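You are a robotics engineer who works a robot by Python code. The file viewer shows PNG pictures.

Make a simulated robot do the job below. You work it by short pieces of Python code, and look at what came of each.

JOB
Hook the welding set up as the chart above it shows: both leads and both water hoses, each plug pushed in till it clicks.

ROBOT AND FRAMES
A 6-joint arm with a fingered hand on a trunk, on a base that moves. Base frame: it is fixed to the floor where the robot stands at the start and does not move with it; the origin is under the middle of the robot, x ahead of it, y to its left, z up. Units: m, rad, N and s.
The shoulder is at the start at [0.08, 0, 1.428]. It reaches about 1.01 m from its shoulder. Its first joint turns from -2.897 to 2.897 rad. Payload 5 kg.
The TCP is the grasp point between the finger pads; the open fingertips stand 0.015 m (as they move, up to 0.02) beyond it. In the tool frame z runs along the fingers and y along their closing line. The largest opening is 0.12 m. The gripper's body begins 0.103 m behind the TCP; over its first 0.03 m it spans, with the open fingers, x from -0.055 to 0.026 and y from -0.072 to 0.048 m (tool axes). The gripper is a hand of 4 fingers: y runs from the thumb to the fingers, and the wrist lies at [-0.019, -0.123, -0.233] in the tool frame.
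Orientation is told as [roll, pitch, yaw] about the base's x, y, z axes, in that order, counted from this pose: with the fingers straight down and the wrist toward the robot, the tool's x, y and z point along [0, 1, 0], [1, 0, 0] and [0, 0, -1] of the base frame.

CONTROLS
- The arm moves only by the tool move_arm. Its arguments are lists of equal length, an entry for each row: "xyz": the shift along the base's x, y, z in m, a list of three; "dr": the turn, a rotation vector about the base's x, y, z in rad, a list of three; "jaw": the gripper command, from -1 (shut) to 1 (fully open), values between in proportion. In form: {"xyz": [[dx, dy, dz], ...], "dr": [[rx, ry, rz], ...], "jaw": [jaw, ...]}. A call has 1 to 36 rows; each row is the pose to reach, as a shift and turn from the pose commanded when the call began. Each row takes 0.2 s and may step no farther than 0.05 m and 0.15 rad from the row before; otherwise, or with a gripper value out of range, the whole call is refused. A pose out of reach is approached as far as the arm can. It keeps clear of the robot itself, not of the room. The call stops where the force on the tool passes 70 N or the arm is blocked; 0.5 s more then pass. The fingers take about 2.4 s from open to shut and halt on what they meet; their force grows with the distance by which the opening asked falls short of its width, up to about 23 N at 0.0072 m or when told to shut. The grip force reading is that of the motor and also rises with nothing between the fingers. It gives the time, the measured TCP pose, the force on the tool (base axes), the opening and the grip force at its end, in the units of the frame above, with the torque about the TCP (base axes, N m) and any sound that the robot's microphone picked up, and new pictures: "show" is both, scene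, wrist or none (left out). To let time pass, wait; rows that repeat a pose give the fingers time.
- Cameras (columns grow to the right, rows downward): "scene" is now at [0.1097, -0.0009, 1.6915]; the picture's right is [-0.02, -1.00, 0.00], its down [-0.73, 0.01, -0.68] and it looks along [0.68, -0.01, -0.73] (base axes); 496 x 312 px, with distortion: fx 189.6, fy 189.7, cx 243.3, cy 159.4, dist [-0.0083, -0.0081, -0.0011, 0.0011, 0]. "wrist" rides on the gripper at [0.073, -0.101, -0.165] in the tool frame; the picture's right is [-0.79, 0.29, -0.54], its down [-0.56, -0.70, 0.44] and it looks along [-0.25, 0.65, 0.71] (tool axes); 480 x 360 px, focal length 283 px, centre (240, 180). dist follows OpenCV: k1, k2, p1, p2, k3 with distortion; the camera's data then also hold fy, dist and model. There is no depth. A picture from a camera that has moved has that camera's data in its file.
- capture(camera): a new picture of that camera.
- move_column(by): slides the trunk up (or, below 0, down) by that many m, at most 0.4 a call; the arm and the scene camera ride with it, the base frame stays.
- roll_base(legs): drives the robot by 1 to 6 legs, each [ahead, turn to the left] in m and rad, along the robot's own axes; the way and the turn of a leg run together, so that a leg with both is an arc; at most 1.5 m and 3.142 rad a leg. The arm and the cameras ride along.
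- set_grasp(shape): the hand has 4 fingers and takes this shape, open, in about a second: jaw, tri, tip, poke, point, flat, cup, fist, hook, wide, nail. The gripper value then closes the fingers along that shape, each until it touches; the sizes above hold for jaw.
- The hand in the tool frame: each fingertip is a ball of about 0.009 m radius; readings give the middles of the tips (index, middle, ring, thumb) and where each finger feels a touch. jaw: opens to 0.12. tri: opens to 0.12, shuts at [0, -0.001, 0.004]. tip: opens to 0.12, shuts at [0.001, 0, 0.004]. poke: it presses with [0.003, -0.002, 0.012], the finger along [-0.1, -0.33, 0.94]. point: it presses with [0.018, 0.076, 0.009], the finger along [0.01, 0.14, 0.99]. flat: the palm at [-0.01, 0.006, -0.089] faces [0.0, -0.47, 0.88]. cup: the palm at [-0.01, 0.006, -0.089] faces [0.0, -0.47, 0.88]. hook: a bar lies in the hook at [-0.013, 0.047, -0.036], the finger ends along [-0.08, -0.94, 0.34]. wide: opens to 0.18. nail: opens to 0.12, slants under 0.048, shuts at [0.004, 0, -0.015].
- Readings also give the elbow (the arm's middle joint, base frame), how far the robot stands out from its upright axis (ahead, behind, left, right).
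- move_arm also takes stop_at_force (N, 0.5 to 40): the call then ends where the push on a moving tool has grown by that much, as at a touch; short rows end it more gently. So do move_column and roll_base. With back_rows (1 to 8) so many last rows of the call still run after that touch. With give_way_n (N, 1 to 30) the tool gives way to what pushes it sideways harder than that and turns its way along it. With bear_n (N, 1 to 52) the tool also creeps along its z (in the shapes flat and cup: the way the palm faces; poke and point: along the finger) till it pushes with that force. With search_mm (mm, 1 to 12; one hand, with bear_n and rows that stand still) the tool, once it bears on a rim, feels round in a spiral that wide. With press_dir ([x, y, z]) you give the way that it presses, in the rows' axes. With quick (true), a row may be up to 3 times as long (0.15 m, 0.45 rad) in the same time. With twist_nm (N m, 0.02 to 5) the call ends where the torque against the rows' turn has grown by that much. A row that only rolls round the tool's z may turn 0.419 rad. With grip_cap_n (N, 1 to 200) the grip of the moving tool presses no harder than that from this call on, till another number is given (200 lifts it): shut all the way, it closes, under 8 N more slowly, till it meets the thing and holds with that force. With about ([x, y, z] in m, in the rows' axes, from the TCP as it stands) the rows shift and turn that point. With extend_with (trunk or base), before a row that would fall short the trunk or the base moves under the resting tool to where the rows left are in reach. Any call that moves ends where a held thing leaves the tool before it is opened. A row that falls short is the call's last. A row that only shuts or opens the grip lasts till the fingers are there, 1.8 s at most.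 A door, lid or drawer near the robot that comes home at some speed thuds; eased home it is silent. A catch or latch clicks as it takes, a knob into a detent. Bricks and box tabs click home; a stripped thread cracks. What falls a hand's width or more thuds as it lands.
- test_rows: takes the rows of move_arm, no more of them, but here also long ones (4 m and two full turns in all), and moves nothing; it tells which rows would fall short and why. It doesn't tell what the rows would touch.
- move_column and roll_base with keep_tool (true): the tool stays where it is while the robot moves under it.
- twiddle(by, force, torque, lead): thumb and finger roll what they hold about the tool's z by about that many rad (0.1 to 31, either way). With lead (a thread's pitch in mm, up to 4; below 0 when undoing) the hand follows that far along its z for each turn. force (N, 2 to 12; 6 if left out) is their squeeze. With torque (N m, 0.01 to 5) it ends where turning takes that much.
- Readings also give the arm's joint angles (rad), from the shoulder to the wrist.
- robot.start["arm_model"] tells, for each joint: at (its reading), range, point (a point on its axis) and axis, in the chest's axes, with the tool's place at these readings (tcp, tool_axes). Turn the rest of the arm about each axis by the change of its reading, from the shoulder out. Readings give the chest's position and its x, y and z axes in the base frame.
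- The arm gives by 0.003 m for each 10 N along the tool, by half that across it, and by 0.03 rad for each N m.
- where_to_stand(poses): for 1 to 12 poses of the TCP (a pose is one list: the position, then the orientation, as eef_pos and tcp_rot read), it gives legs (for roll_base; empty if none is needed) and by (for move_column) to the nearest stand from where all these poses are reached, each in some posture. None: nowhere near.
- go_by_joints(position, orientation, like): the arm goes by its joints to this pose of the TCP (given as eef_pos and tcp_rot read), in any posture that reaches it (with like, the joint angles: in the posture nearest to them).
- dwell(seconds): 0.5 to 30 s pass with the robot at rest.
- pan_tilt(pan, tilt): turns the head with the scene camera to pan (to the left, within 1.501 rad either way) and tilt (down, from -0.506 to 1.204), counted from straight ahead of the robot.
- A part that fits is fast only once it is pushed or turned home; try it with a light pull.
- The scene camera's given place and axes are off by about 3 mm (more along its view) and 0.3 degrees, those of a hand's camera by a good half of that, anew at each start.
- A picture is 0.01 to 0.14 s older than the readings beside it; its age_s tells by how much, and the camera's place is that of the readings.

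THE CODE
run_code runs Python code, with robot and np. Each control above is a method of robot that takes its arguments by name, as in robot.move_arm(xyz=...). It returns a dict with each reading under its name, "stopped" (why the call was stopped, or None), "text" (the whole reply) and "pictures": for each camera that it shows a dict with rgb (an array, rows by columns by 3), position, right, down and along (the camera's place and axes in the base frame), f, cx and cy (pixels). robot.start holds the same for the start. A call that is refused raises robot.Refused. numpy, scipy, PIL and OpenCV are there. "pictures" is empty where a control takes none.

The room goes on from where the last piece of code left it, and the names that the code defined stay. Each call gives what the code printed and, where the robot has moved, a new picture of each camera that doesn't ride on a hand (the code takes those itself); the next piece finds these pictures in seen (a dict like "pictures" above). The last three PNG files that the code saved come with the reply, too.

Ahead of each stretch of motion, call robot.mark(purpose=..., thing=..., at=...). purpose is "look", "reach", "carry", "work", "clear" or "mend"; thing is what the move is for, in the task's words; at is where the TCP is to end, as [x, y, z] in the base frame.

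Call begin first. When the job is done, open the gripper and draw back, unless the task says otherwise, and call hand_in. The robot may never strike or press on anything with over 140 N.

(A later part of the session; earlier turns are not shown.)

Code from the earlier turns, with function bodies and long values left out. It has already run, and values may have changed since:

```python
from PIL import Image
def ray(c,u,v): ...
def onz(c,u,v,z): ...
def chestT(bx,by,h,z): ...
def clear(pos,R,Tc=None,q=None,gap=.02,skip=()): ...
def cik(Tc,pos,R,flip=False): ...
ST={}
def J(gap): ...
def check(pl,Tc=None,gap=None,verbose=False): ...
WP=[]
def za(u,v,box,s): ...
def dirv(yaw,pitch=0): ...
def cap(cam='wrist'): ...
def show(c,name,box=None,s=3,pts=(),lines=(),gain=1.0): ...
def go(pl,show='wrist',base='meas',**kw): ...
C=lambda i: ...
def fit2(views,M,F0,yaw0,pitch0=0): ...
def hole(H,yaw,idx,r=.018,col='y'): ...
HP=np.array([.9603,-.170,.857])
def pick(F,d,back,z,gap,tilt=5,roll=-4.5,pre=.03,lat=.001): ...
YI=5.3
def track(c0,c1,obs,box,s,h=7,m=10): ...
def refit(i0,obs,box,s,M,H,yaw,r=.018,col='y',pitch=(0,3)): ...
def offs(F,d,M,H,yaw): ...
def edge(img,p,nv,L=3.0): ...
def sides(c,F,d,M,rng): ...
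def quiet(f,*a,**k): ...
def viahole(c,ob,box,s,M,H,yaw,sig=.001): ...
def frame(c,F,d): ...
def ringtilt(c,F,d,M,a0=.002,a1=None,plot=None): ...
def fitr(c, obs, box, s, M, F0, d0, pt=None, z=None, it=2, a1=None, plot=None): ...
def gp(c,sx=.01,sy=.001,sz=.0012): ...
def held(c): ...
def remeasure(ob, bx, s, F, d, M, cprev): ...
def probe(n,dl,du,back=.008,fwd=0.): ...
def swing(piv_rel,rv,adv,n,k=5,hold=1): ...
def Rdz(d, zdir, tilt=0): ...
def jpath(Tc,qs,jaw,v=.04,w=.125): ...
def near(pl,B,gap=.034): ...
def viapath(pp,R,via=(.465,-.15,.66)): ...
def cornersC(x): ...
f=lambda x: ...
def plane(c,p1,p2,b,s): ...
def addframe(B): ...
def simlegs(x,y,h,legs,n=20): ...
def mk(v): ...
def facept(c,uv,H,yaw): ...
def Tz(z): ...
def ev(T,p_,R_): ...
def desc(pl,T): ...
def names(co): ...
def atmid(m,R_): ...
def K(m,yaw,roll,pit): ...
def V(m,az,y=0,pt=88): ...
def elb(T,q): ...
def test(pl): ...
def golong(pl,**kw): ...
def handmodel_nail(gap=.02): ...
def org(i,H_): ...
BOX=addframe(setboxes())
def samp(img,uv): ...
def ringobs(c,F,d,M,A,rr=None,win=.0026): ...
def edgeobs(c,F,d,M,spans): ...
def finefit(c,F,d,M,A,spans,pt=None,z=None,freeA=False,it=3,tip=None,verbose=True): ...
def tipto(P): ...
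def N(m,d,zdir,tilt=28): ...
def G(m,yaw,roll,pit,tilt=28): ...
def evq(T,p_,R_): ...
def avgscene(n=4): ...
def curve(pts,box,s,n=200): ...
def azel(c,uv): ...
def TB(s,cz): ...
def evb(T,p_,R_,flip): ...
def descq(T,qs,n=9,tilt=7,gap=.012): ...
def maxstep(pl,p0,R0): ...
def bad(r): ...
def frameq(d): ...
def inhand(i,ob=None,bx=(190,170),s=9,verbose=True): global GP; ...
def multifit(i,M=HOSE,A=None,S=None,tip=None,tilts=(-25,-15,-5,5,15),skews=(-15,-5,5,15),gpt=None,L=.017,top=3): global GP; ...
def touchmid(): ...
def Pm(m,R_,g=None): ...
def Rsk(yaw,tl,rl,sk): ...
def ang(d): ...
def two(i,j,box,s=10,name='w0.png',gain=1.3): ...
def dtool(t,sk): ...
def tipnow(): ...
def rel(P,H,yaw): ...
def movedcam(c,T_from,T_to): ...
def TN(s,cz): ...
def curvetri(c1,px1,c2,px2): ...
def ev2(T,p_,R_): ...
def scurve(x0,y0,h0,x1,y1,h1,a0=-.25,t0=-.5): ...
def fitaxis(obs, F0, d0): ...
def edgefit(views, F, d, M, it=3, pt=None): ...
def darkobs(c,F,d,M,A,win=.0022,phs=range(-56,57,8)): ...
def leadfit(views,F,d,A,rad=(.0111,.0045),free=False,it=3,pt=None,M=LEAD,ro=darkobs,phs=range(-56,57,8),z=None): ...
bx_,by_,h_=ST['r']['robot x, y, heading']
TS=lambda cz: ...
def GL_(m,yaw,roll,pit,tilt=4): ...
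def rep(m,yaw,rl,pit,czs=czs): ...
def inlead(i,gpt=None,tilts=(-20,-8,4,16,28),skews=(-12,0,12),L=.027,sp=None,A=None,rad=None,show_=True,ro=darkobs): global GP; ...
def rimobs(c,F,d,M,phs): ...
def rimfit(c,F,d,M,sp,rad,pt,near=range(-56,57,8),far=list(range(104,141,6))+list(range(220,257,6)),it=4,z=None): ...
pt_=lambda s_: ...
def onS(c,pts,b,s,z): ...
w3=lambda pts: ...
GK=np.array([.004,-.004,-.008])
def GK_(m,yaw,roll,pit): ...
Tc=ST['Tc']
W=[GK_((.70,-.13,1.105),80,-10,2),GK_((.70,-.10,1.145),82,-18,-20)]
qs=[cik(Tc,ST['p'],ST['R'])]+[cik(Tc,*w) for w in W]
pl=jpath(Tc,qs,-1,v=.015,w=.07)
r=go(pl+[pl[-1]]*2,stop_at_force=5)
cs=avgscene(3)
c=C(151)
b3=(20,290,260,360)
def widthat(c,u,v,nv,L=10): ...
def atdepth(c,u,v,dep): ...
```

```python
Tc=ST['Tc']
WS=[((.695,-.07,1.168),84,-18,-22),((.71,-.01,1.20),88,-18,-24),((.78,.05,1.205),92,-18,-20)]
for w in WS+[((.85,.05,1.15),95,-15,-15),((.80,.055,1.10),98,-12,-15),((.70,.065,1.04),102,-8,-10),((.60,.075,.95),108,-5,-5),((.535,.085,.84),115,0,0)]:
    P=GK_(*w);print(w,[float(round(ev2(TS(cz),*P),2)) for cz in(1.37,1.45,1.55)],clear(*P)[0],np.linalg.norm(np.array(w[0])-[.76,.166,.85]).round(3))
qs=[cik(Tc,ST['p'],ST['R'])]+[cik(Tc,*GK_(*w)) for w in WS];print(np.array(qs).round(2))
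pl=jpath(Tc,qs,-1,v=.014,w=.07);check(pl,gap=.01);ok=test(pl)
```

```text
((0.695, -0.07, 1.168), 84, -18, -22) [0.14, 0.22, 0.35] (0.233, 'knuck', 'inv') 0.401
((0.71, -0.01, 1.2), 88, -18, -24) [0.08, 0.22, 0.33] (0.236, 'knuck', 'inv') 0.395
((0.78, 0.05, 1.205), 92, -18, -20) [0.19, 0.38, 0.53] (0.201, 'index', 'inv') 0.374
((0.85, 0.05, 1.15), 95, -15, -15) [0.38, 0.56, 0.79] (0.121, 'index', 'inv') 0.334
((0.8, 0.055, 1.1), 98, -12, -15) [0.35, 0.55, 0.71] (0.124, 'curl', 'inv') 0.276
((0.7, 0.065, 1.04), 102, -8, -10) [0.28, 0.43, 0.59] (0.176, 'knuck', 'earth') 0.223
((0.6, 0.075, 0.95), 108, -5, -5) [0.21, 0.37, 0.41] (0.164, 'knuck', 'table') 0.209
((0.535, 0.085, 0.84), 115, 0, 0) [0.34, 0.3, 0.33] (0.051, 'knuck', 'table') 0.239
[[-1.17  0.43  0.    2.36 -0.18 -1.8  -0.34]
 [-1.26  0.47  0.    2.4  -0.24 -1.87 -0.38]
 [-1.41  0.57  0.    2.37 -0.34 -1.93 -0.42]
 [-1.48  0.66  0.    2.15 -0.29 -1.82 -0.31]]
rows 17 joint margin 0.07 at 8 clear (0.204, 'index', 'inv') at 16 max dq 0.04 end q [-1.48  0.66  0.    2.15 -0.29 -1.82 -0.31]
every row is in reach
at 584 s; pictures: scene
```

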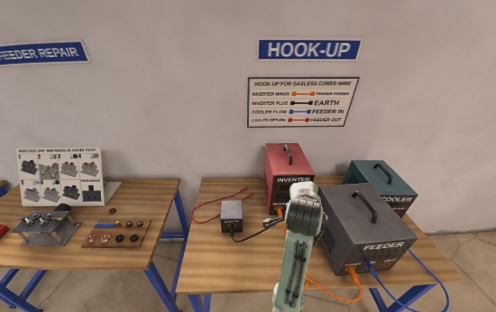

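```python
WS=[((.70,-.068,1.167),84,-22,-22),((.735,-.005,1.197),88,-22,-22)]
qs=[cik(Tc,ST['p'],ST['R'])]+[cik(Tc,*GK_(*w)) for w in WS];print(np.array(qs).round(2))
pl=jpath(Tc,qs,-1,v=.014,w=.07);check(pl,gap=.01)
r=go(pl+[pl[-1]]*2,stop_at_force=5);print(r['force'],r.get('mean force'),r.get('heard'))
cs=avgscene(3);show(cs,'s0.png',(215,170,375,312),7,gain=1.2)
```

```text
[[-1.17  0.43  0.    2.36 -0.18 -1.8  -0.34]
 [-1.25  0.43  0.    2.42 -0.21 -1.78 -0.37]
 [-1.39  0.54  0.    2.33 -0.28 -1.81 -0.36]]
rows 11 joint margin 0.15 at 3 clear (0.206, 'thumb', 'feed') at 0 max dq 0.03 end q [-1.39  0.54  0.    2.33 -0.28 -1.81 -0.36]
{'stopped': None, 'time': 590.6, 'eef_pos': [0.7393, -0.0131, 1.1936], 'force': [0.1, 1.6, -4.4], 'mean force': [-0.07, 1.18, -3.79], 'torque': [-0.02, -0.04, -0.04], 'finger_gap': 0.0, 'grasp_force': 23.2, "joints allow a turn about the tool's z of": [1.571, -0.524]}
tips [0.0067, 0.0056, -0.013] [0.0027, -0.014, -0.0166] q [-1.386, 0.541, 0.0, 2.34, -0.271, -1.817, -0.361]
err [-0.0019 -0.0019  0.0004] [-0.0398 -0.1246 -0.0227]
WP 152
[0.1, 1.6, -4.4] [-0.07, 1.18, -3.79] None
at 592 s; pictures: scene, w.png, s0.png
```

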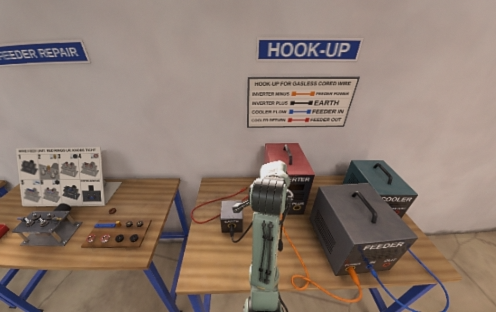

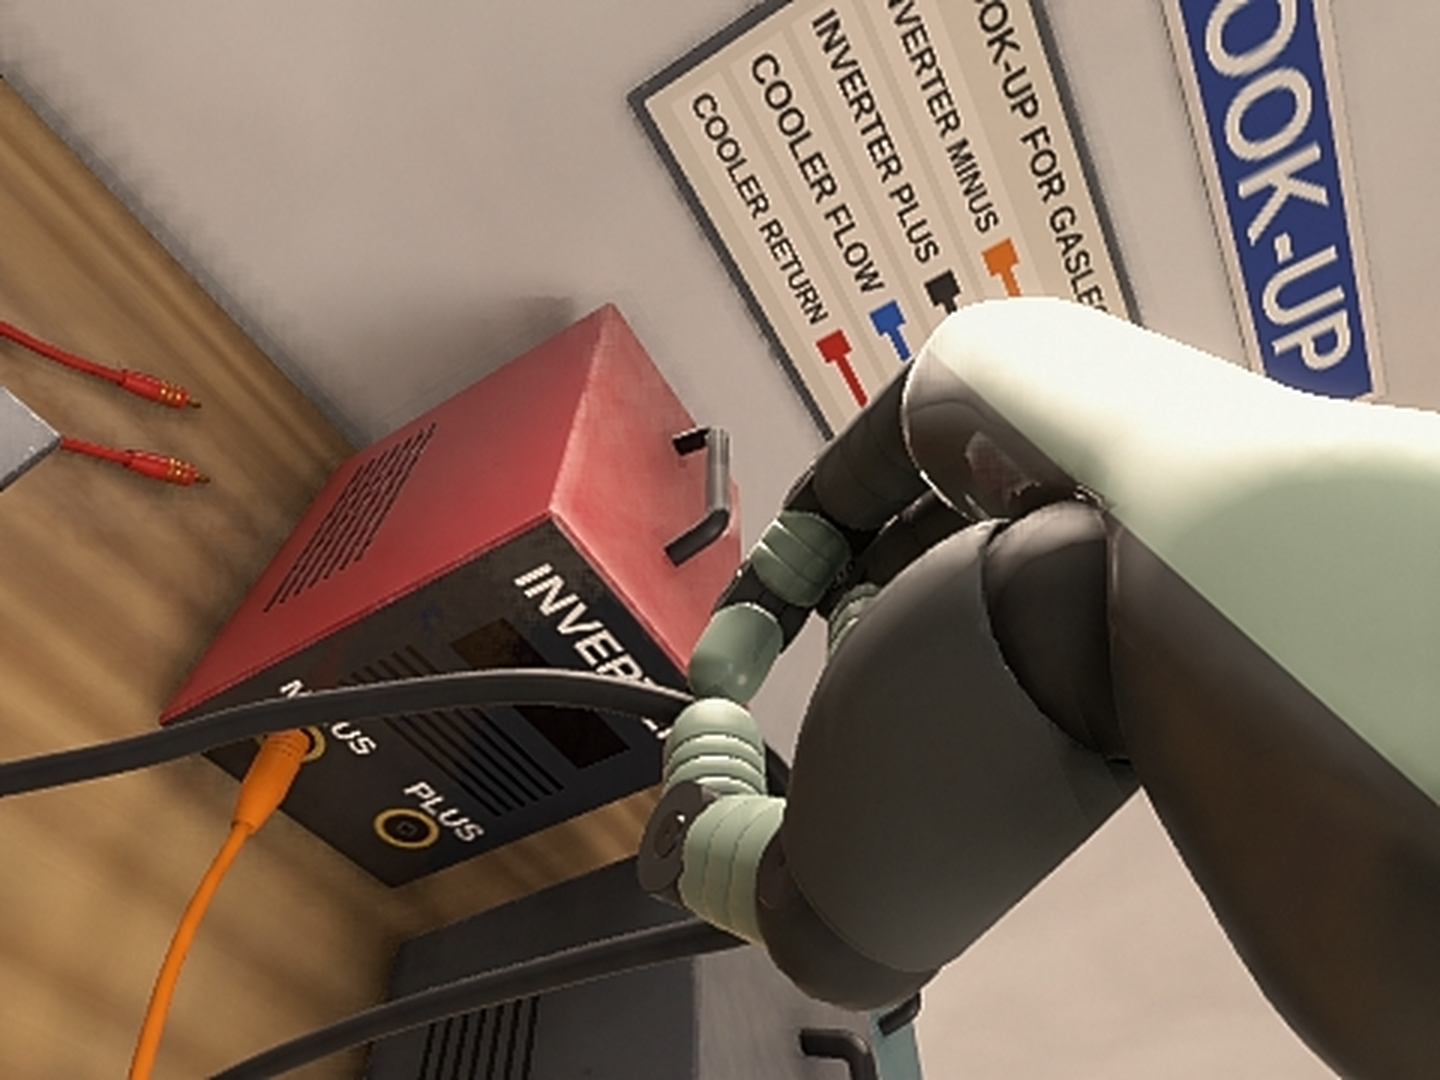

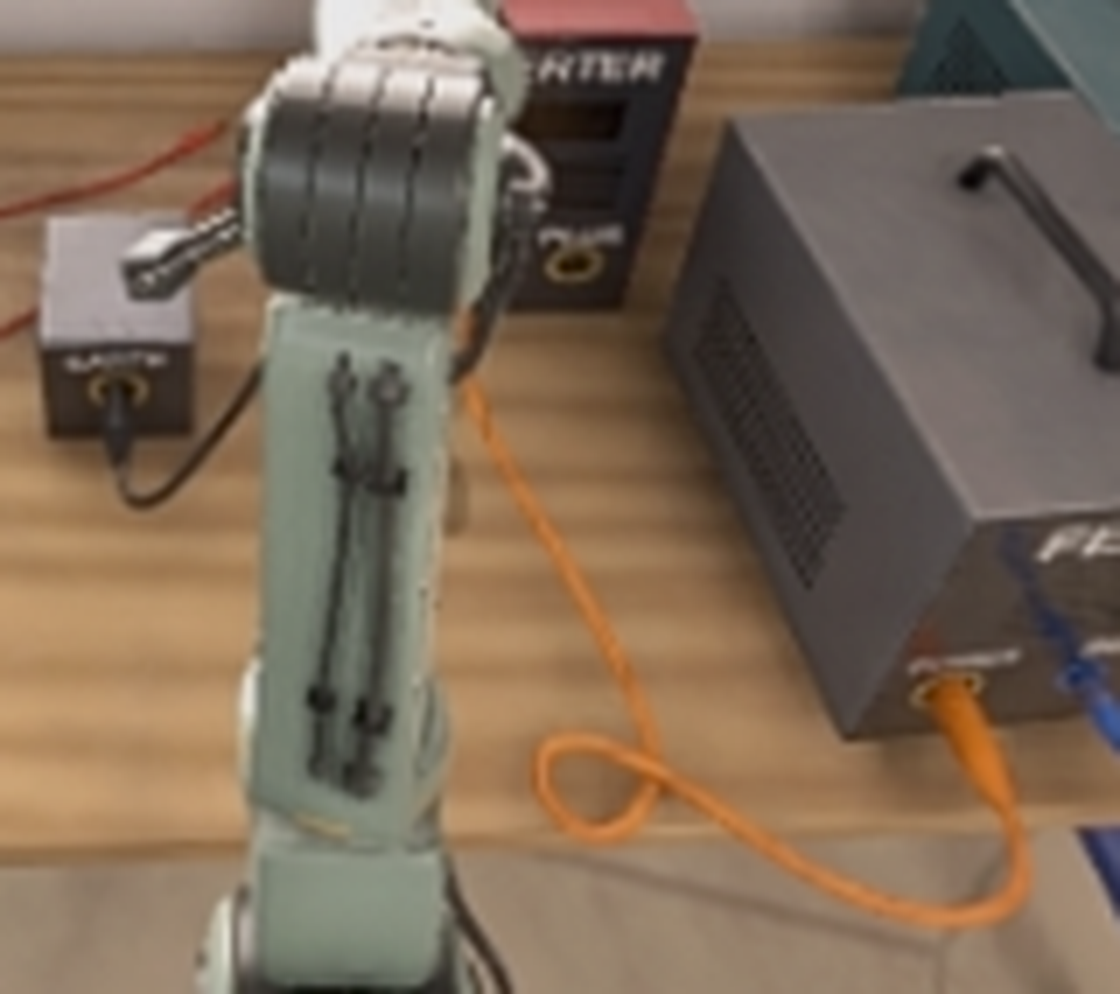

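```python
robot.mark(purpose='carry',thing='black lead: lay its free plug on the table, pointing at the inverter',at=[0.54,0.085,0.83])
WS=[((.80,.04,1.19),92,-12,-16),((.865,.06,1.16),95,-2,-8)]
for w in WS: P=GK_(*w);print(round(ev2(Tc,*P),2),clear(*P)[0])
qs=[cik(Tc,ST['p'],ST['R'])]+[cik(Tc,*GK_(*w)) for w in WS];print(np.array(qs).round(2))
pl=jpath(Tc,qs,-1,v=.016,w=.07);check(pl,gap=.01);ok=test(pl)
if ok:
    r=go(pl+[pl[-1]]*2);print(r['force'],r.get('mean force'),r.get('heard'))
    cs=cap('scene');show(cs,'s0.png',(215,150,335,290),7,gain=1.2)
```

```text
0.15 (0.172, 'index', 'inv')
0.19 (0.115, 'curl', 'inv')
[[-1.39  0.54  0.    2.34 -0.27 -1.82 -0.36]
 [-1.43  0.72  0.    2.02 -0.23 -1.86 -0.24]
 [-1.4   0.86  0.    1.64 -0.09 -1.81 -0.13]]
rows 12 joint margin 0.14 at 5 clear (0.115, 'curl', 'inv') at 11 max dq 0.08 end q [-1.4   0.86  0.    1.64 -0.09 -1.82 -0.13]
every row is in reach
{'stopped': None, 'time': 595.8, 'eef_pos': [0.8704, 0.054, 1.1532], 'force': [-0.8, -0.7, -1.9], 'mean force': [-0.36, 0.2, -2.08], 'torque': [-0.02, -0.03, -0.05], 'finger_gap': 0.0, 'grasp_force': 23.3, "joints allow a turn about the tool's z of": [1.396, -1.396]}
tips [0.0067, 0.0056, -0.013] [0.0027, -0.014, -0.0166] q [-1.4, 0.859, 0.0, 1.642, -0.093, -1.813, -0.133]
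err [ 0.001  -0.0013  0.0003] [-0.0172  0.0959 -0.1093]
WP 153
[-0.8, -0.7, -1.9] [-0.36, 0.2, -2.08] None
at 597 s; pictures: scene, w.png, s0.png
```

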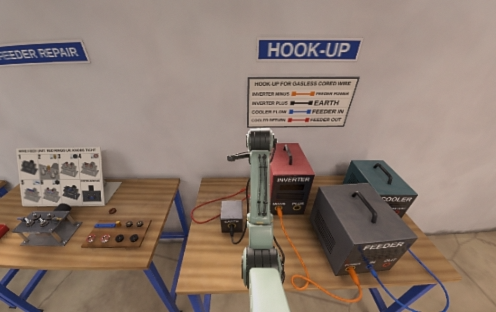

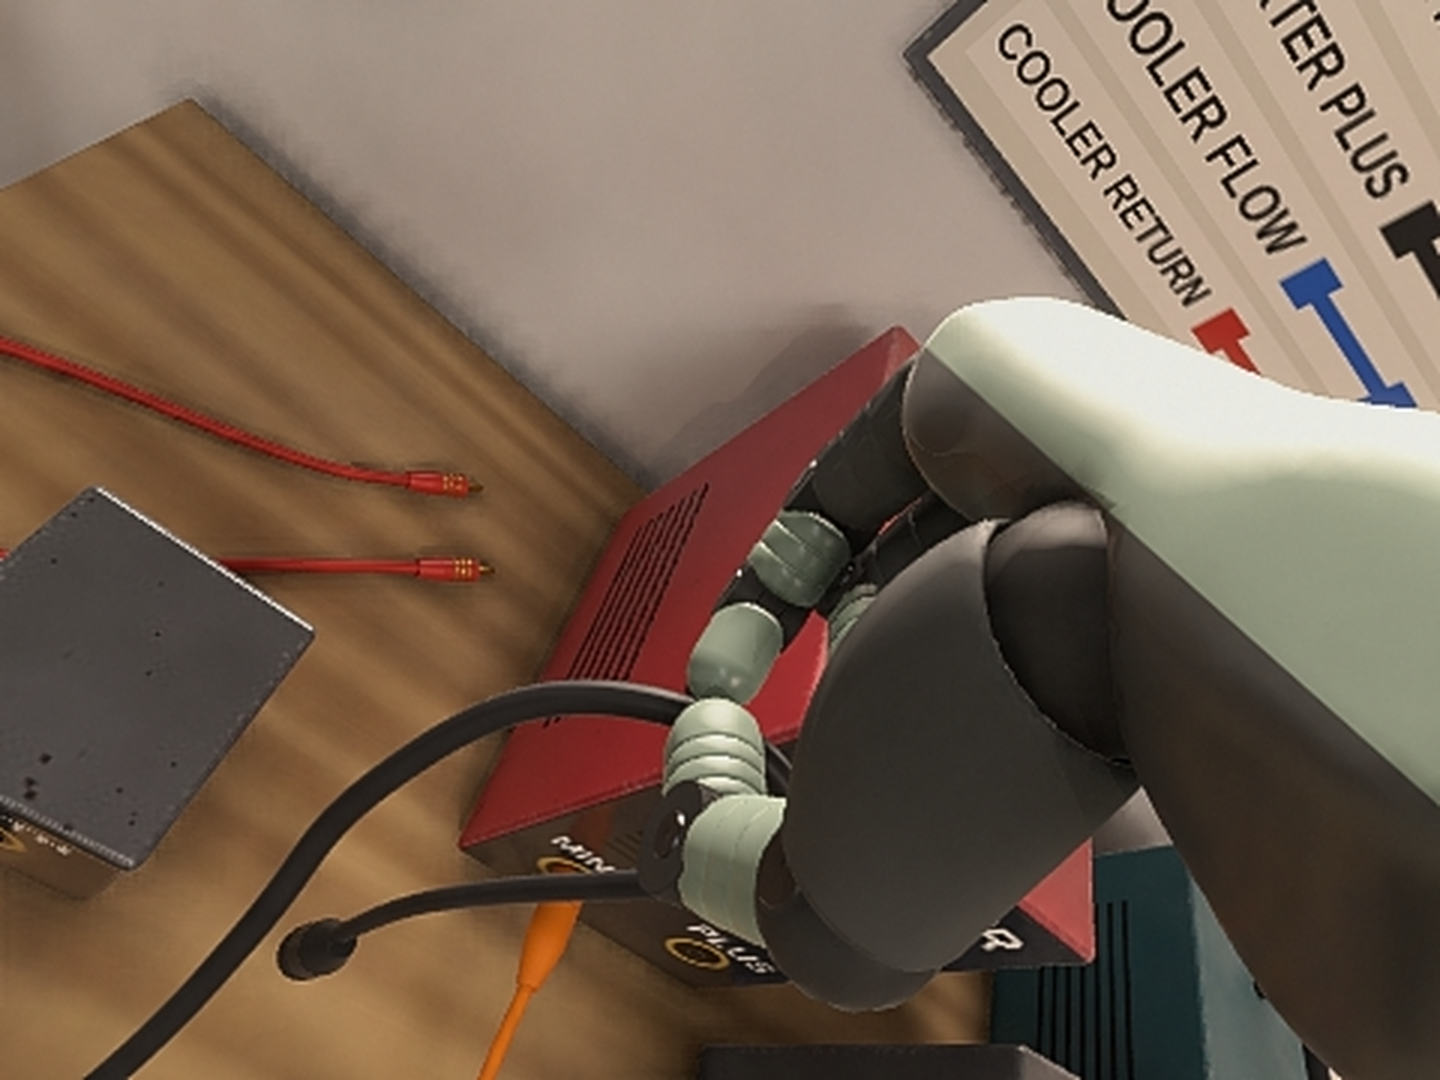

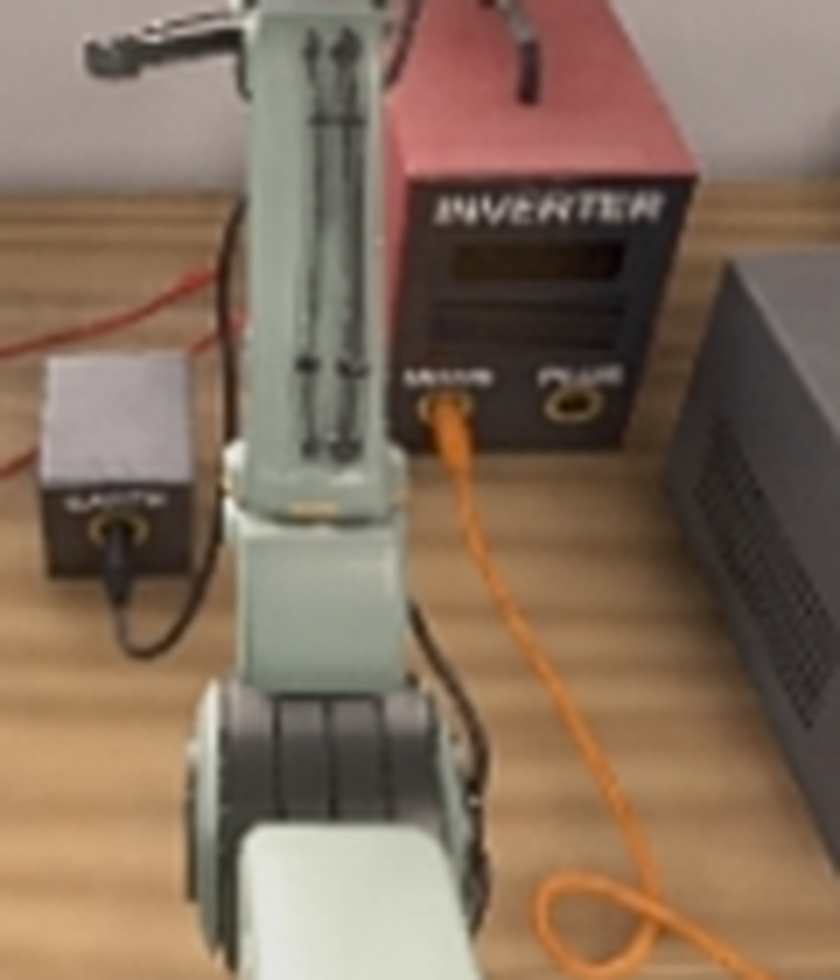

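```python
ims=[]
for k in range(3):
    cap();c=C(len(WP)-1);show(c,'t.png',(75,285,135,345),7,gain=1.6);ims.append(Image.open('t.png').copy())
o=Image.new('RGB',(1260,420));[o.paste(im,(420*k,0)) for k,im in enumerate(ims)];o.save('w0.png')
for dp in(.30,.33,.36,.39): print(dp,atdepth(c,102,317,dp).round(3),atdepth(c,113,314,dp).round(3))
print(c['position'],ST['p']+ST['R']@GK)
```

```text
WP 154
WP 155
WP 156
0.3 [0.83  0.054 0.955] [0.836 0.048 0.964]
0.33 [0.838 0.045 0.92 ] [0.844 0.039 0.93 ]
0.36 [0.845 0.037 0.886] [0.852 0.03  0.896]
0.39 [0.852 0.028 0.851] [0.86  0.021 0.862]
[0.7581 0.1395 1.301 ] [0.8657 0.0587 1.1604]
at 602 s; pictures: t.png, w0.png
```

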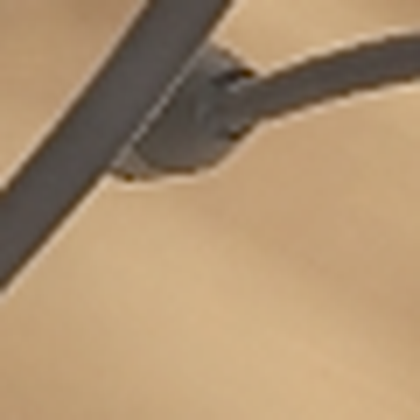

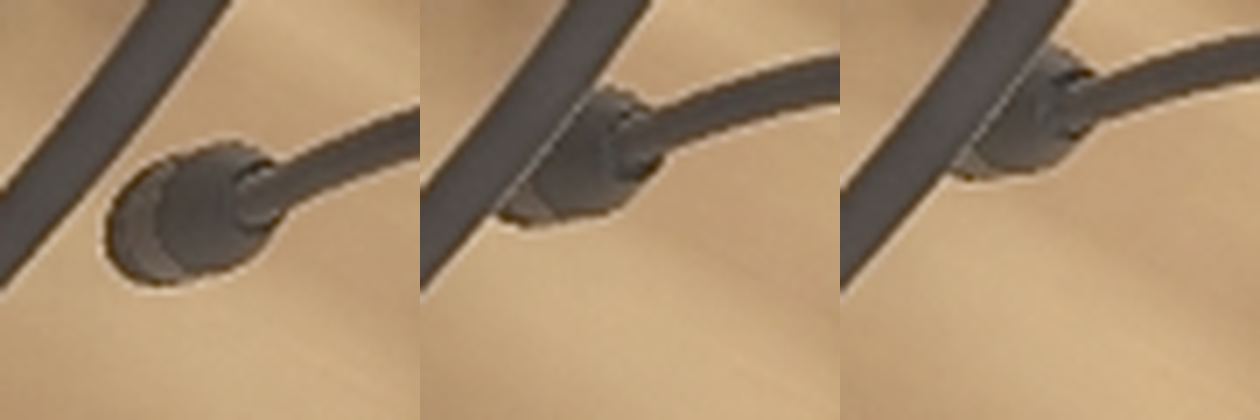

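```python
WS=[((.885,.04,1.128),96,-2,-8),((.84,.04,1.108),97,-3,-8),((.77,.046,1.085),100,-6,-8),((.69,.055,1.04),104,-8,-6)]
for w in WS: P=GK_(*w);print(round(ev2(Tc,*P),2),clear(*P)[0])
qs=[cik(Tc,ST['p'],ST['R'])]+[cik(Tc,*GK_(*w)) for w in WS]
pl=jpath(Tc,qs,-1,v=.014,w=.07);check(pl,gap=.01);ok=test(pl)
if ok:
    r=go(pl);print(r['force'],r.get('mean force'),r.get('heard'))
    cs=cap('scene');show(cs,'s0.png',(215,170,335,300),7,gain=1.2)
```

```text
0.3 (0.074, 'curl', 'inv')
0.25 (0.08, 'curl', 'inv')
0.21 (0.132, 'curl', 'inv')
0.25 (0.183, 'knuck', 'earth')
rows 21 joint margin 0.21 at 0 clear (0.068, 'curl', 'inv') at 4 max dq 0.06 end q [-1.33  0.28  0.    2.26  0.11 -1.76 -0.24]
every row is in reach
{'stopped': None, 'time': 610.1, 'eef_pos': [0.6942, 0.0508, 1.0336], 'force': [-0.4, -1.0, 1.0], 'torque': [-0.07, 0.02, -0.04], 'finger_gap': 0.0, 'grasp_force': 22.8, "joints allow a turn about the tool's z of": [1.222, -0.873]}
tips [0.0067, 0.0056, -0.013] [0.0027, -0.014, -0.0166] q [-1.328, 0.278, 0.0, 2.265, 0.11, -1.758, -0.237]
err [-0.0016 -0.0008  0.0004] [-0.2087 -0.1175 -0.1369]
WP 157
[-0.4, -1.0, 1.0] None None
at 610 s; pictures: scene, w.png, s0.png
```

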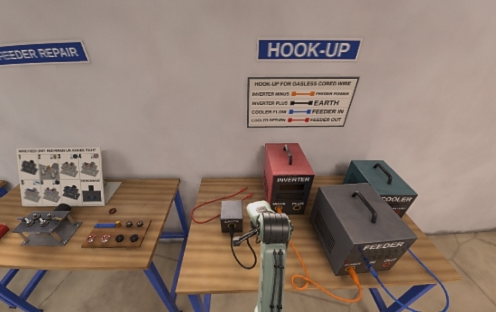

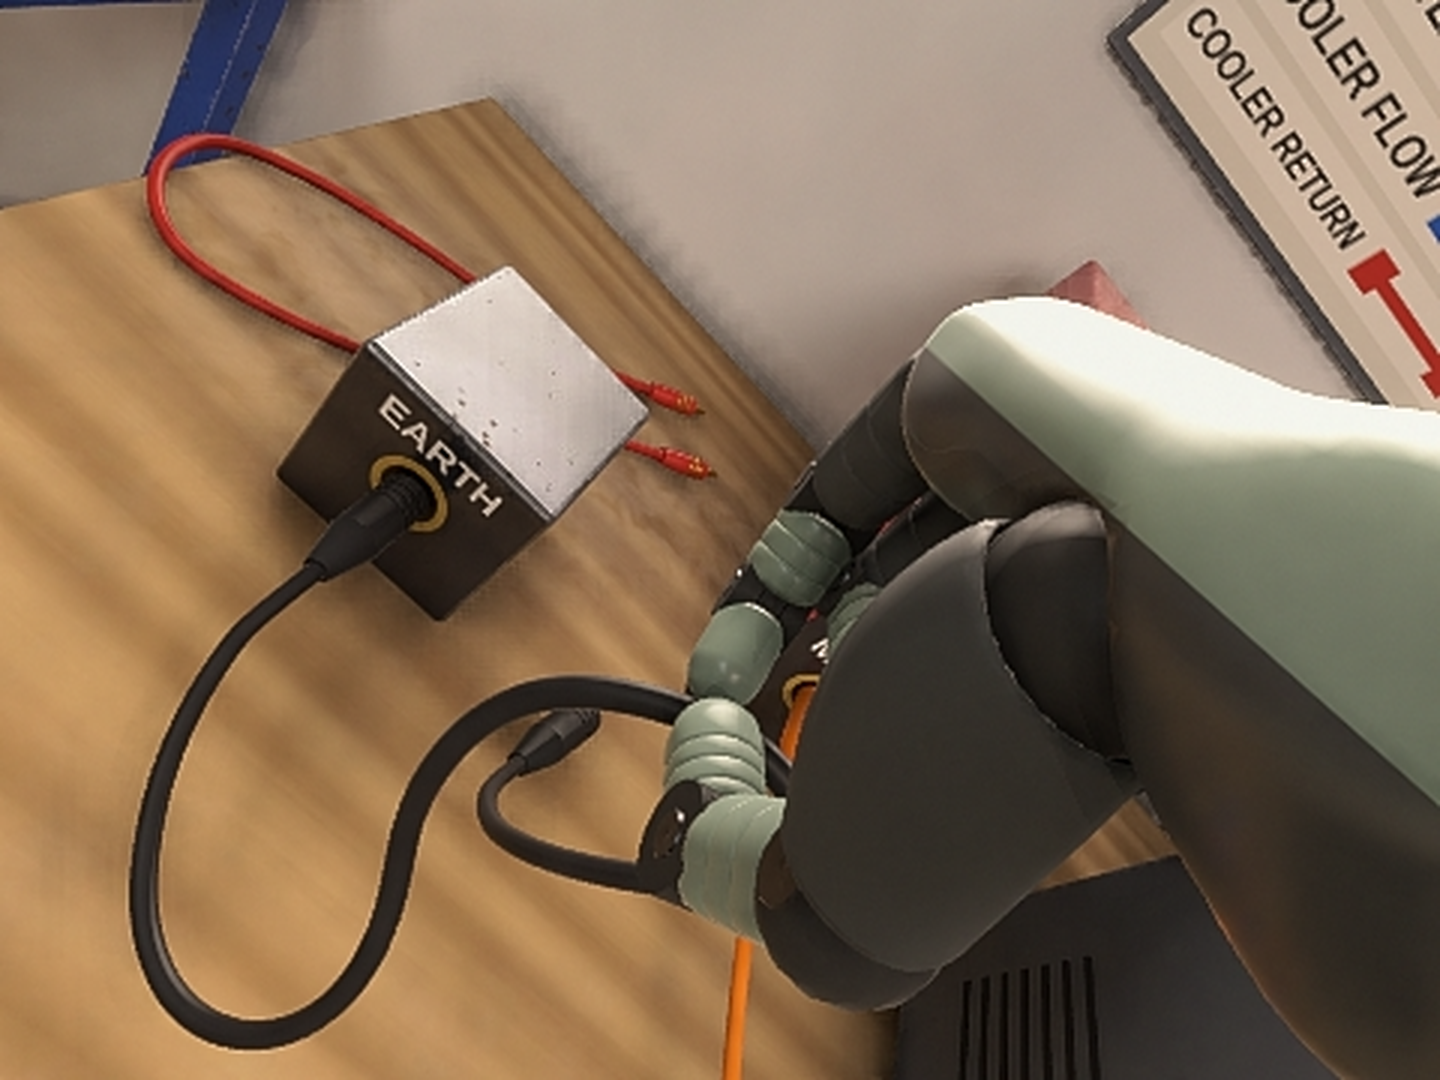

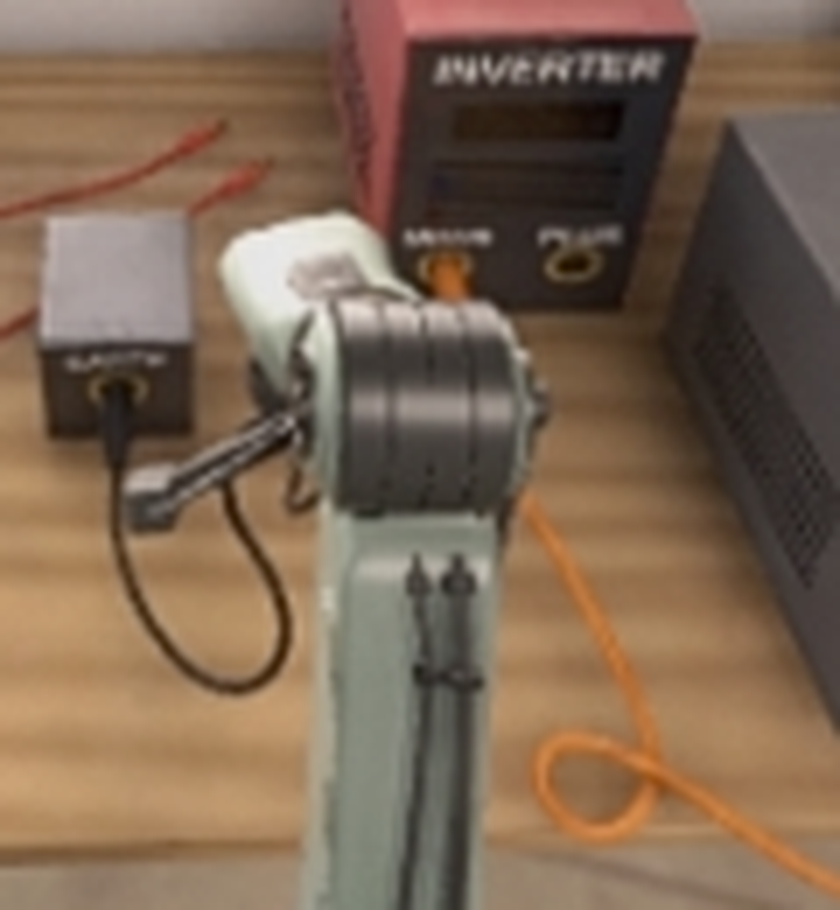

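```python
WS=[((.62,.058,.975),106,-16,-4),((.57,.06,.90),108,-24,-2),((.55,.06,.835),110,-30,0)]
for w in WS: P=GK_(*w);print(round(ev2(Tc,*P),2),clear(*P)[0])
qs=[cik(Tc,ST['p'],ST['R'])]+[cik(Tc,*GK_(*w)) for w in WS];print(np.array(qs).round(2))
pl=jpath(Tc,qs,-1,v=.018,w=.07);check(pl,gap=.01);ok=test(pl)
if ok:
    r=go(pl);print(r['force'],r.get('mean force'),r.get('heard'))
    cs=cap('scene');show(cs,'s0.png',(205,180,335,312),7,gain=1.2)
```

```text
0.17 (0.196, 'knuck', 'table')
0.03 (0.126, 'knuck', 'table')
-0.26 (0.065, 'knuck', 'table')
[[-1.33  0.28  0.    2.27  0.11 -1.76 -0.24]
 [-1.26 -0.08  0.    2.39  0.25 -1.41 -0.32]
 [-1.15 -0.38  0.    2.3   0.52 -0.98 -0.6 ]
 [-1.03 -0.47  0.    2.1   0.91 -0.79 -1.03]]
rows 16 joint margin 0.18 at 5 clear (0.065, 'knuck', 'table') at 15 max dq 0.11 end q [-1.04 -0.46  0.    2.1   0.91 -0.79 -1.03]
every row is in reach
{'stopped': None, 'time': 613.7, 'eef_pos': [0.5571, 0.0587, 0.8316], 'force': [-0.7, -0.8, 0.5], 'torque': [0.07, -0.01, -0.03], 'finger_gap': 0.0, 'grasp_force': 22.9, "joints allow a turn about the tool's z of": [0.175, 0.0]}
tips [0.0067, 0.0056, -0.013] [0.0027, -0.014, -0.0166] q [-1.037, -0.464, 0.0, 2.101, 0.906, -0.796, -1.026]
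err [-0.001  -0.0001  0.0014] [-0.18    0.0896  0.1503]
WP 158
[-0.7, -0.8, 0.5] None None
at 614 s; pictures: scene, w.png, s0.png
```

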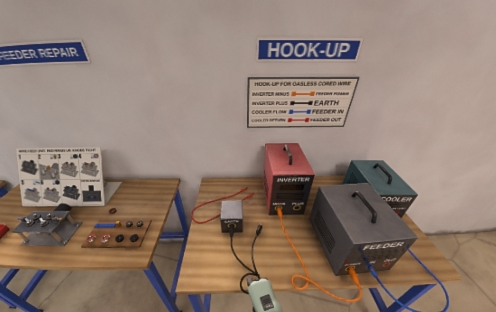

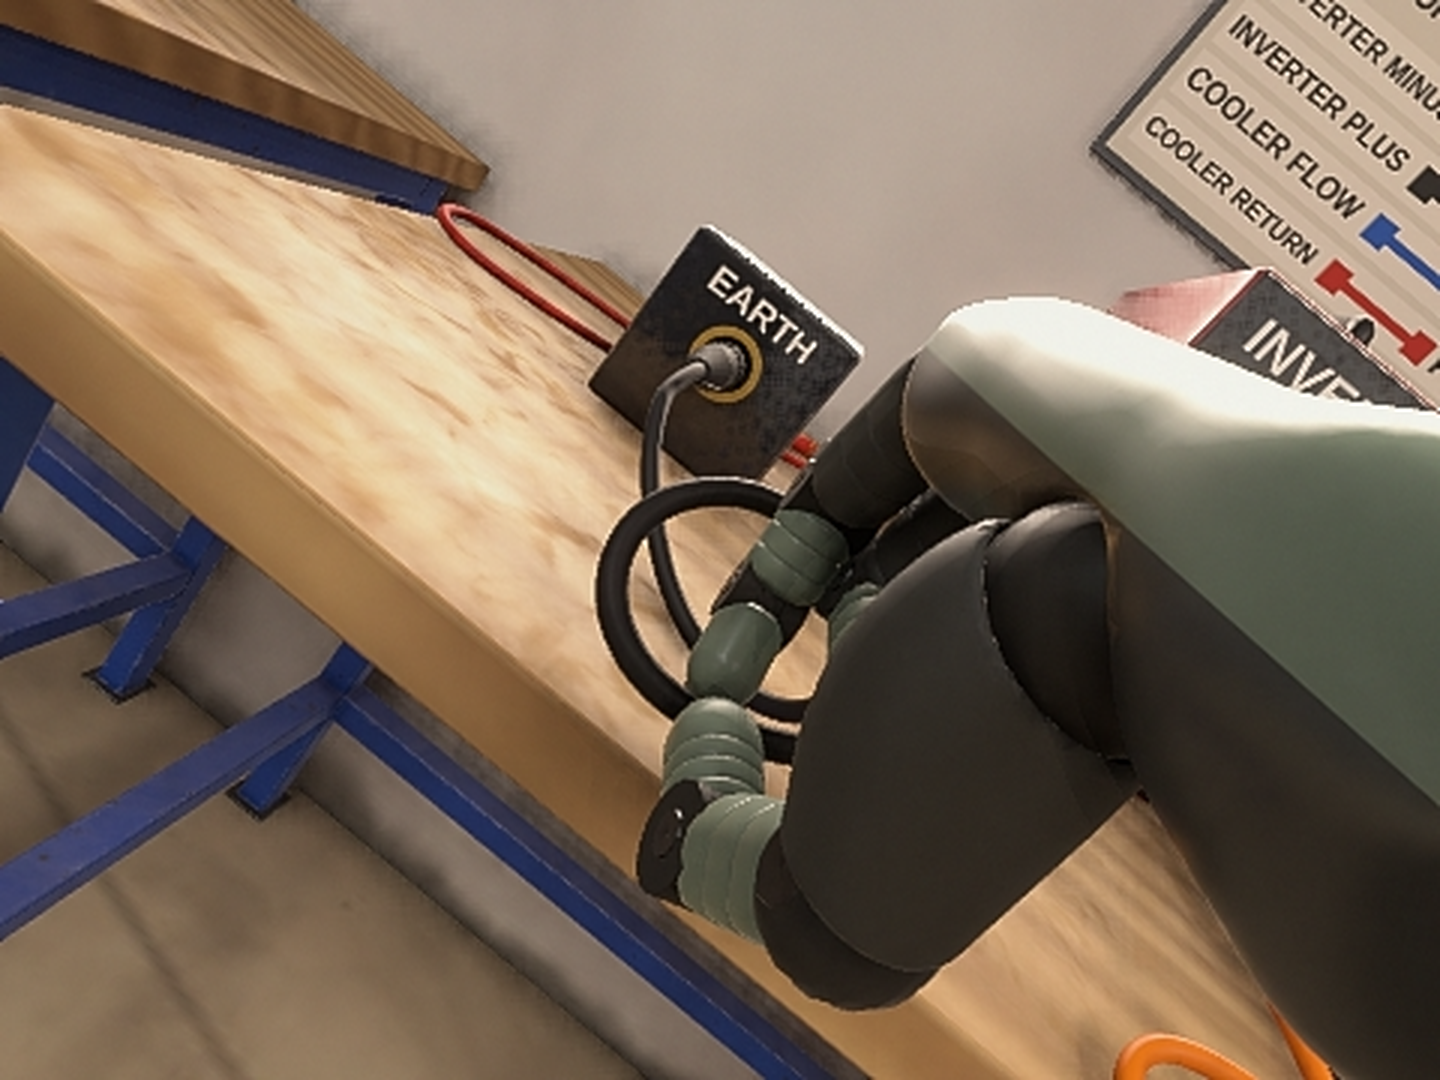

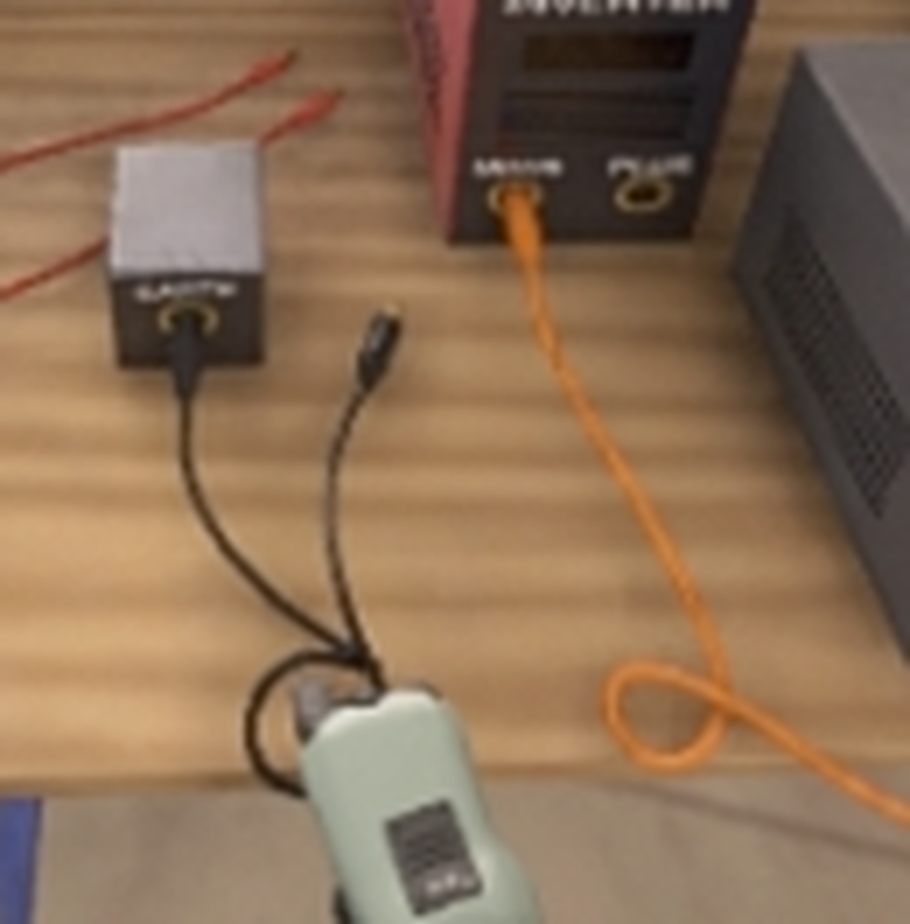

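```python
robot.mark(purpose='clear',thing='black lead bight',at=[0.57,0.06,0.91])
Tc=ST['Tc'];p0,R0=ST['p'].copy(),ST['R'].copy();jo=J(.036)
cs=avgscene(4);bS2=(205,180,335,312)
Fb=onz(cs,*za(388,318,bS2,7),.811);Tb=onz(cs,*za(368,390,bS2,7),.811);print(Fb,Tb,ang((Fb-Tb)/np.linalg.norm(Fb-Tb)))
W=[GK_((.56,.06,.89),108,-24,0),GK_((.64,.05,.95),85,-14,0),GL_((.74,.04,.94),40,-8,0,3),GL_((.82,.04,.885),-12,-4,0,3)]
qs=[cik(Tc,p0,R0)]+[cik(Tc,*w) for w in W];print(np.array(qs).round(2),[round(ev2(Tc,*w),2) for w in W])
pl=jpath(Tc,qs,jo,v=.035,w=.12);check(pl,gap=.036);ok=test(pl)
for cz in(1.15,1.25,1.37): print(cz,round(ev2(TS(cz),*GL_((.83,.04,.811),-15,0,0,3)),2),round(ev2(TS(cz),*GL_((.83,.04,.811),-15,-15,0,3)),2),round(ev2(TS(cz),*GL_(HP-dirv(YI)*.03,YI,-35,0,3)),2))
```

```text
[0.8761 0.0247 0.811 ] [0.8147 0.0398 0.811 ] (np.float64(-13.9), np.float64(0.0))
[[-1.04 -0.47  0.    2.1   0.91 -0.79 -1.03]
 [-1.12 -0.4   0.    2.28  0.57 -0.97 -0.63]
 [-1.41 -0.08  0.    2.31 -0.12 -1.35  0.12]
 [-1.59  0.28  0.    1.84 -0.67 -1.65  0.91]
 [-1.58  0.81  0.    0.79 -0.68 -1.85  1.93]] [np.float64(-0.04), 0.26, 0.36, 0.16]
rows 22 joint margin 0.16 at 21 clear (0.001, 'thumb', 'earth') at 19 max dq 0.24 end q [-1.58  0.81  0.    0.79 -0.68 -1.85  1.93]
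every row is in reach
1.15 -0.12 -0.08 0.4
1.25 0.07 0.13 -9
1.37 -9 -9 -9
at 614 s; pictures: scene
```

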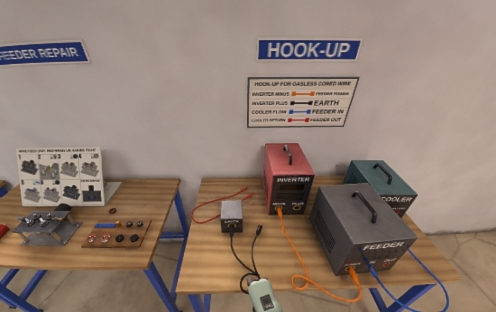

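```python
bd2=-np.array([np.cos(h_),np.sin(h_)])
TS2=lambda s,cz:chestT(bx_+bd2[0]*s,by_+bd2[1]*s,h_,cz)
nI=dirv(YI)
for s in(0,.1,.2,.3):
  for cz in(1.1,1.15,1.2,1.25,1.3):
    T=TS2(s,cz)
    print(s,cz,[float(round(ev2(T,*P),2)) for P in(GL_((.85,.031,.811),-14,0,0,3),GL_((.85,.031,.811),-14,0,0,10),GL_((.85,.031,.88),-14,0,0,10),GL_(HP-nI*.04,YI,-35,0,3),GL_(HP-nI*.065,YI,-35,0,12))])
for tl in(3,10): print(clear(*GL_((.85,.031,.811),-14,0,0,tl),gap=.036))
for rl in(-20,-30,-35,-45):
    print(rl,[clear(*GL_(HP-nI*dd,YI,rl,0,tl),gap=.02)[0] for dd,tl in((.04,-3),(.04,3),(.04,10),(.065,12))])
```

```text
0 1.1 [-0.13, -0.1, -0.18, 0.44, 0.52]
0 1.15 [-0.06, -0.02, -0.12, 0.48, 0.56]
0 1.2 [0.03, 0.06, -0.05, 0.34, 0.6]
0 1.25 [0.14, 0.16, 0.03, -9.0, 0.64]
0 1.3 [0.24, 0.28, 0.12, -9.0, 0.45]
0.1 1.1 [-0.02, 0.01, -0.07, 0.35, 0.67]
0.1 1.15 [0.06, 0.09, -0.01, 0.18, 0.71]
0.1 1.2 [0.15, 0.17, 0.06, -9.0, 0.59]
0.1 1.25 [0.27, 0.28, 0.14, -9.0, 0.42]
0.1 1.3 [0.03, 0.4, 0.23, -9.0, 0.08]
0.2 1.1 [0.15, 0.16, 0.07, -9.0, 0.49]
0.2 1.15 [0.23, 0.24, 0.13, -9.0, 0.37]
0.2 1.2 [0.22, 0.33, 0.21, -9.0, 0.14]
0.2 1.25 [-9.0, 0.35, 0.29, -9.0, -9.0]
0.2 1.3 [-9.0, 0.01, 0.4, -9.0, -9.0]
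0.3 1.1 [-9.0, 0.31, 0.28, -9.0, -9.0]
0.3 1.15 [-9.0, 0.2, 0.33, -9.0, -9.0]
0.3 1.2 [-9.0, -9.0, 0.25, -9.0, -9.0]
0.3 1.25 [-9.0, -9.0, 0.05, -9.0, -9.0]
0.3 1.3 [-9.0, -9.0, -9.0, -9.0, -9.0]
[(-0.002, 'flange', 'earth'), (0.013, 'knuck', 'table')]
[(-0.006, 'flange', 'earth'), (0.014, 'knuck', 'table')]
-20 [(-0.024, 'cam', 'inv'), (-0.021, 'cam', 'inv'), (-0.019, 'cam', 'inv'), (0.002, 'cam', 'inv')]
-30 [(-0.008, 'cam', 'inv'), (-0.004, 'cam', 'inv'), (-0.0, 'cam', 'inv'), (0.012, 'cam', 'inv')]
-35 [(-0.001, 'cam', 'inv'), (0.003, 'cam', 'inv'), (0.007, 'cam', 'inv'), (0.017, 'cam', 'inv')]
-45 [(0.005, 'wrist', 'earth'), (0.007, 'wrist', 'earth'), (0.01, 'wrist', 'earth'), (0.019, 'wrist', 'earth')]
at 614 s; pictures: none, as the robot has not moved
```

```python
print(BOX['earth'])
for rl in(0,6,10):
    P=GL_((.845,.032,.811),-14,rl,0,13);print(rl,round(ev2(TS(1.29),*P),2),clear(*P,gap=.036))
W=[GK_((.565,.06,.89),108,-24,0),GK_((.65,.05,.97),85,-14,0),GL_((.74,.035,1.0),40,-4,0,8),GL_((.825,.032,.955),-10,4,0,16)]
qs=[cik(Tc,p0,R0)]+[cik(Tc,*w) for w in W];print(np.array(qs).round(2),[round(ev2(Tc,*w),2) for w in W])
pl=jpath(Tc,qs,jo,v=.035,w=.12);check(pl,gap=.036);ok=test(pl)
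```

```text
{'o': array([0.822 , 0.2225, 0.    ]), 'yaw': 5, 'lo': array([ 0.  , -0.11,  0.8 ]), 'hi': array([0.12 , 0.   , 0.909]), 'R': array([[ 0.9962, -0.0872,  0.    ],
       [ 0.0872,  0.9962,  0.    ],
       [ 0.    ,  0.    ,  1.    ]])}
0 0.25 [(-0.003, 'flange', 'earth'), (0.014, 'knuck', 'table')]
6 0.24 [(0.008, 'flange', 'earth'), (0.01, 'knuck', 'table')]
10 0.24 [(0.007, 'knuck', 'table'), (0.016, 'flange', 'earth')]
[[-1.04 -0.47  0.    2.1   0.91 -0.79 -1.03]
 [-1.13 -0.39  0.    2.27  0.57 -0.97 -0.62]
 [-1.4  -0.02  0.    2.32 -0.12 -1.42  0.11]
 [-1.53  0.34  0.    1.98 -0.56 -1.77  0.83]
 [-1.56  0.65  0.    1.31 -0.67 -1.89  1.82]] [np.float64(-0.01), 0.24, 0.23, 0.12]
rows 22 joint margin 0.12 at 21 clear (0.054, 'thumb', 'earth') at 21 max dq 0.24 end q [-1.56  0.65  0.    1.31 -0.67 -1.89  1.82]
every row is in reach
at 614 s; pictures: scene
```

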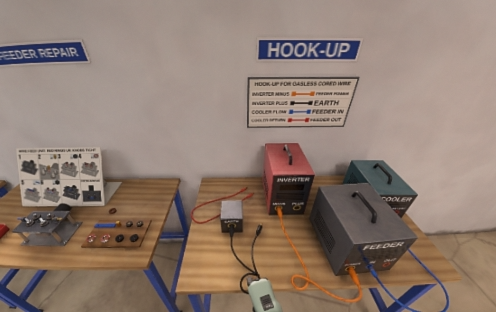

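```python
r=go([(p0,R0,jo)]+pl[:5]);print(r['force'],r.get('heard'))
cs=cap('scene');show(cs,'s1.png',(205,180,335,312),6,gain=1.2)
if np.linalg.norm(r['force'])<1.8:
    robot.mark(purpose='reach',thing='black lead free plug',at=[0.845,0.032,0.795])
    r=go(pl[5:],base='cmd');print(r['force'])
    cs=avgscene(3);show(cs,'s0.png',(205,180,335,312),6,gain=1.2)
```

```text
{'stopped': None, 'time': 616.7, 'eef_pos': [0.6247, 0.051, 0.9177], 'force': [0.1, 0.2, 0.8], 'torque': [0.03, -0.02, 0.02], 'finger_gap': 0.0356, 'grasp_force': 0.2, "joints allow a turn about the tool's z of": [1.571, -1.396]}
tips [0.0027, 0.0273, -0.0153] [0.0017, -0.0275, -0.016] q [-1.318, -0.161, 0.0, 2.309, 0.101, -1.253, -0.134]
err [ 0.0021  0.0006 -0.0046] [ 0.3273 -0.1087  0.0789]
WP 159
[0.1, 0.2, 0.8] None
{'stopped': None, 'time': 621.3, 'eef_pos': [0.8273, 0.0329, 0.936], 'force': [-0.5, 0.2, 0.2], 'torque': [0.01, 0.0, 0.01], 'finger_gap': 0.0367, 'grasp_force': 0.1, "joints allow a turn about the tool's z of": [0.349, -4.363]}
tips [0.003, 0.0279, -0.0154] [0.0038, -0.0282, -0.0169] q [-1.562, 0.649, 0.0, 1.312, -0.672, -1.883, 1.829]
err [ 0.0016  0.0004 -0.0017] [-0.0673 -0.3611  0.0543]
WP 160
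[-0.5, 0.2, 0.2]
at 621 s; pictures: scene, s1.png, w.png, s0.png
```

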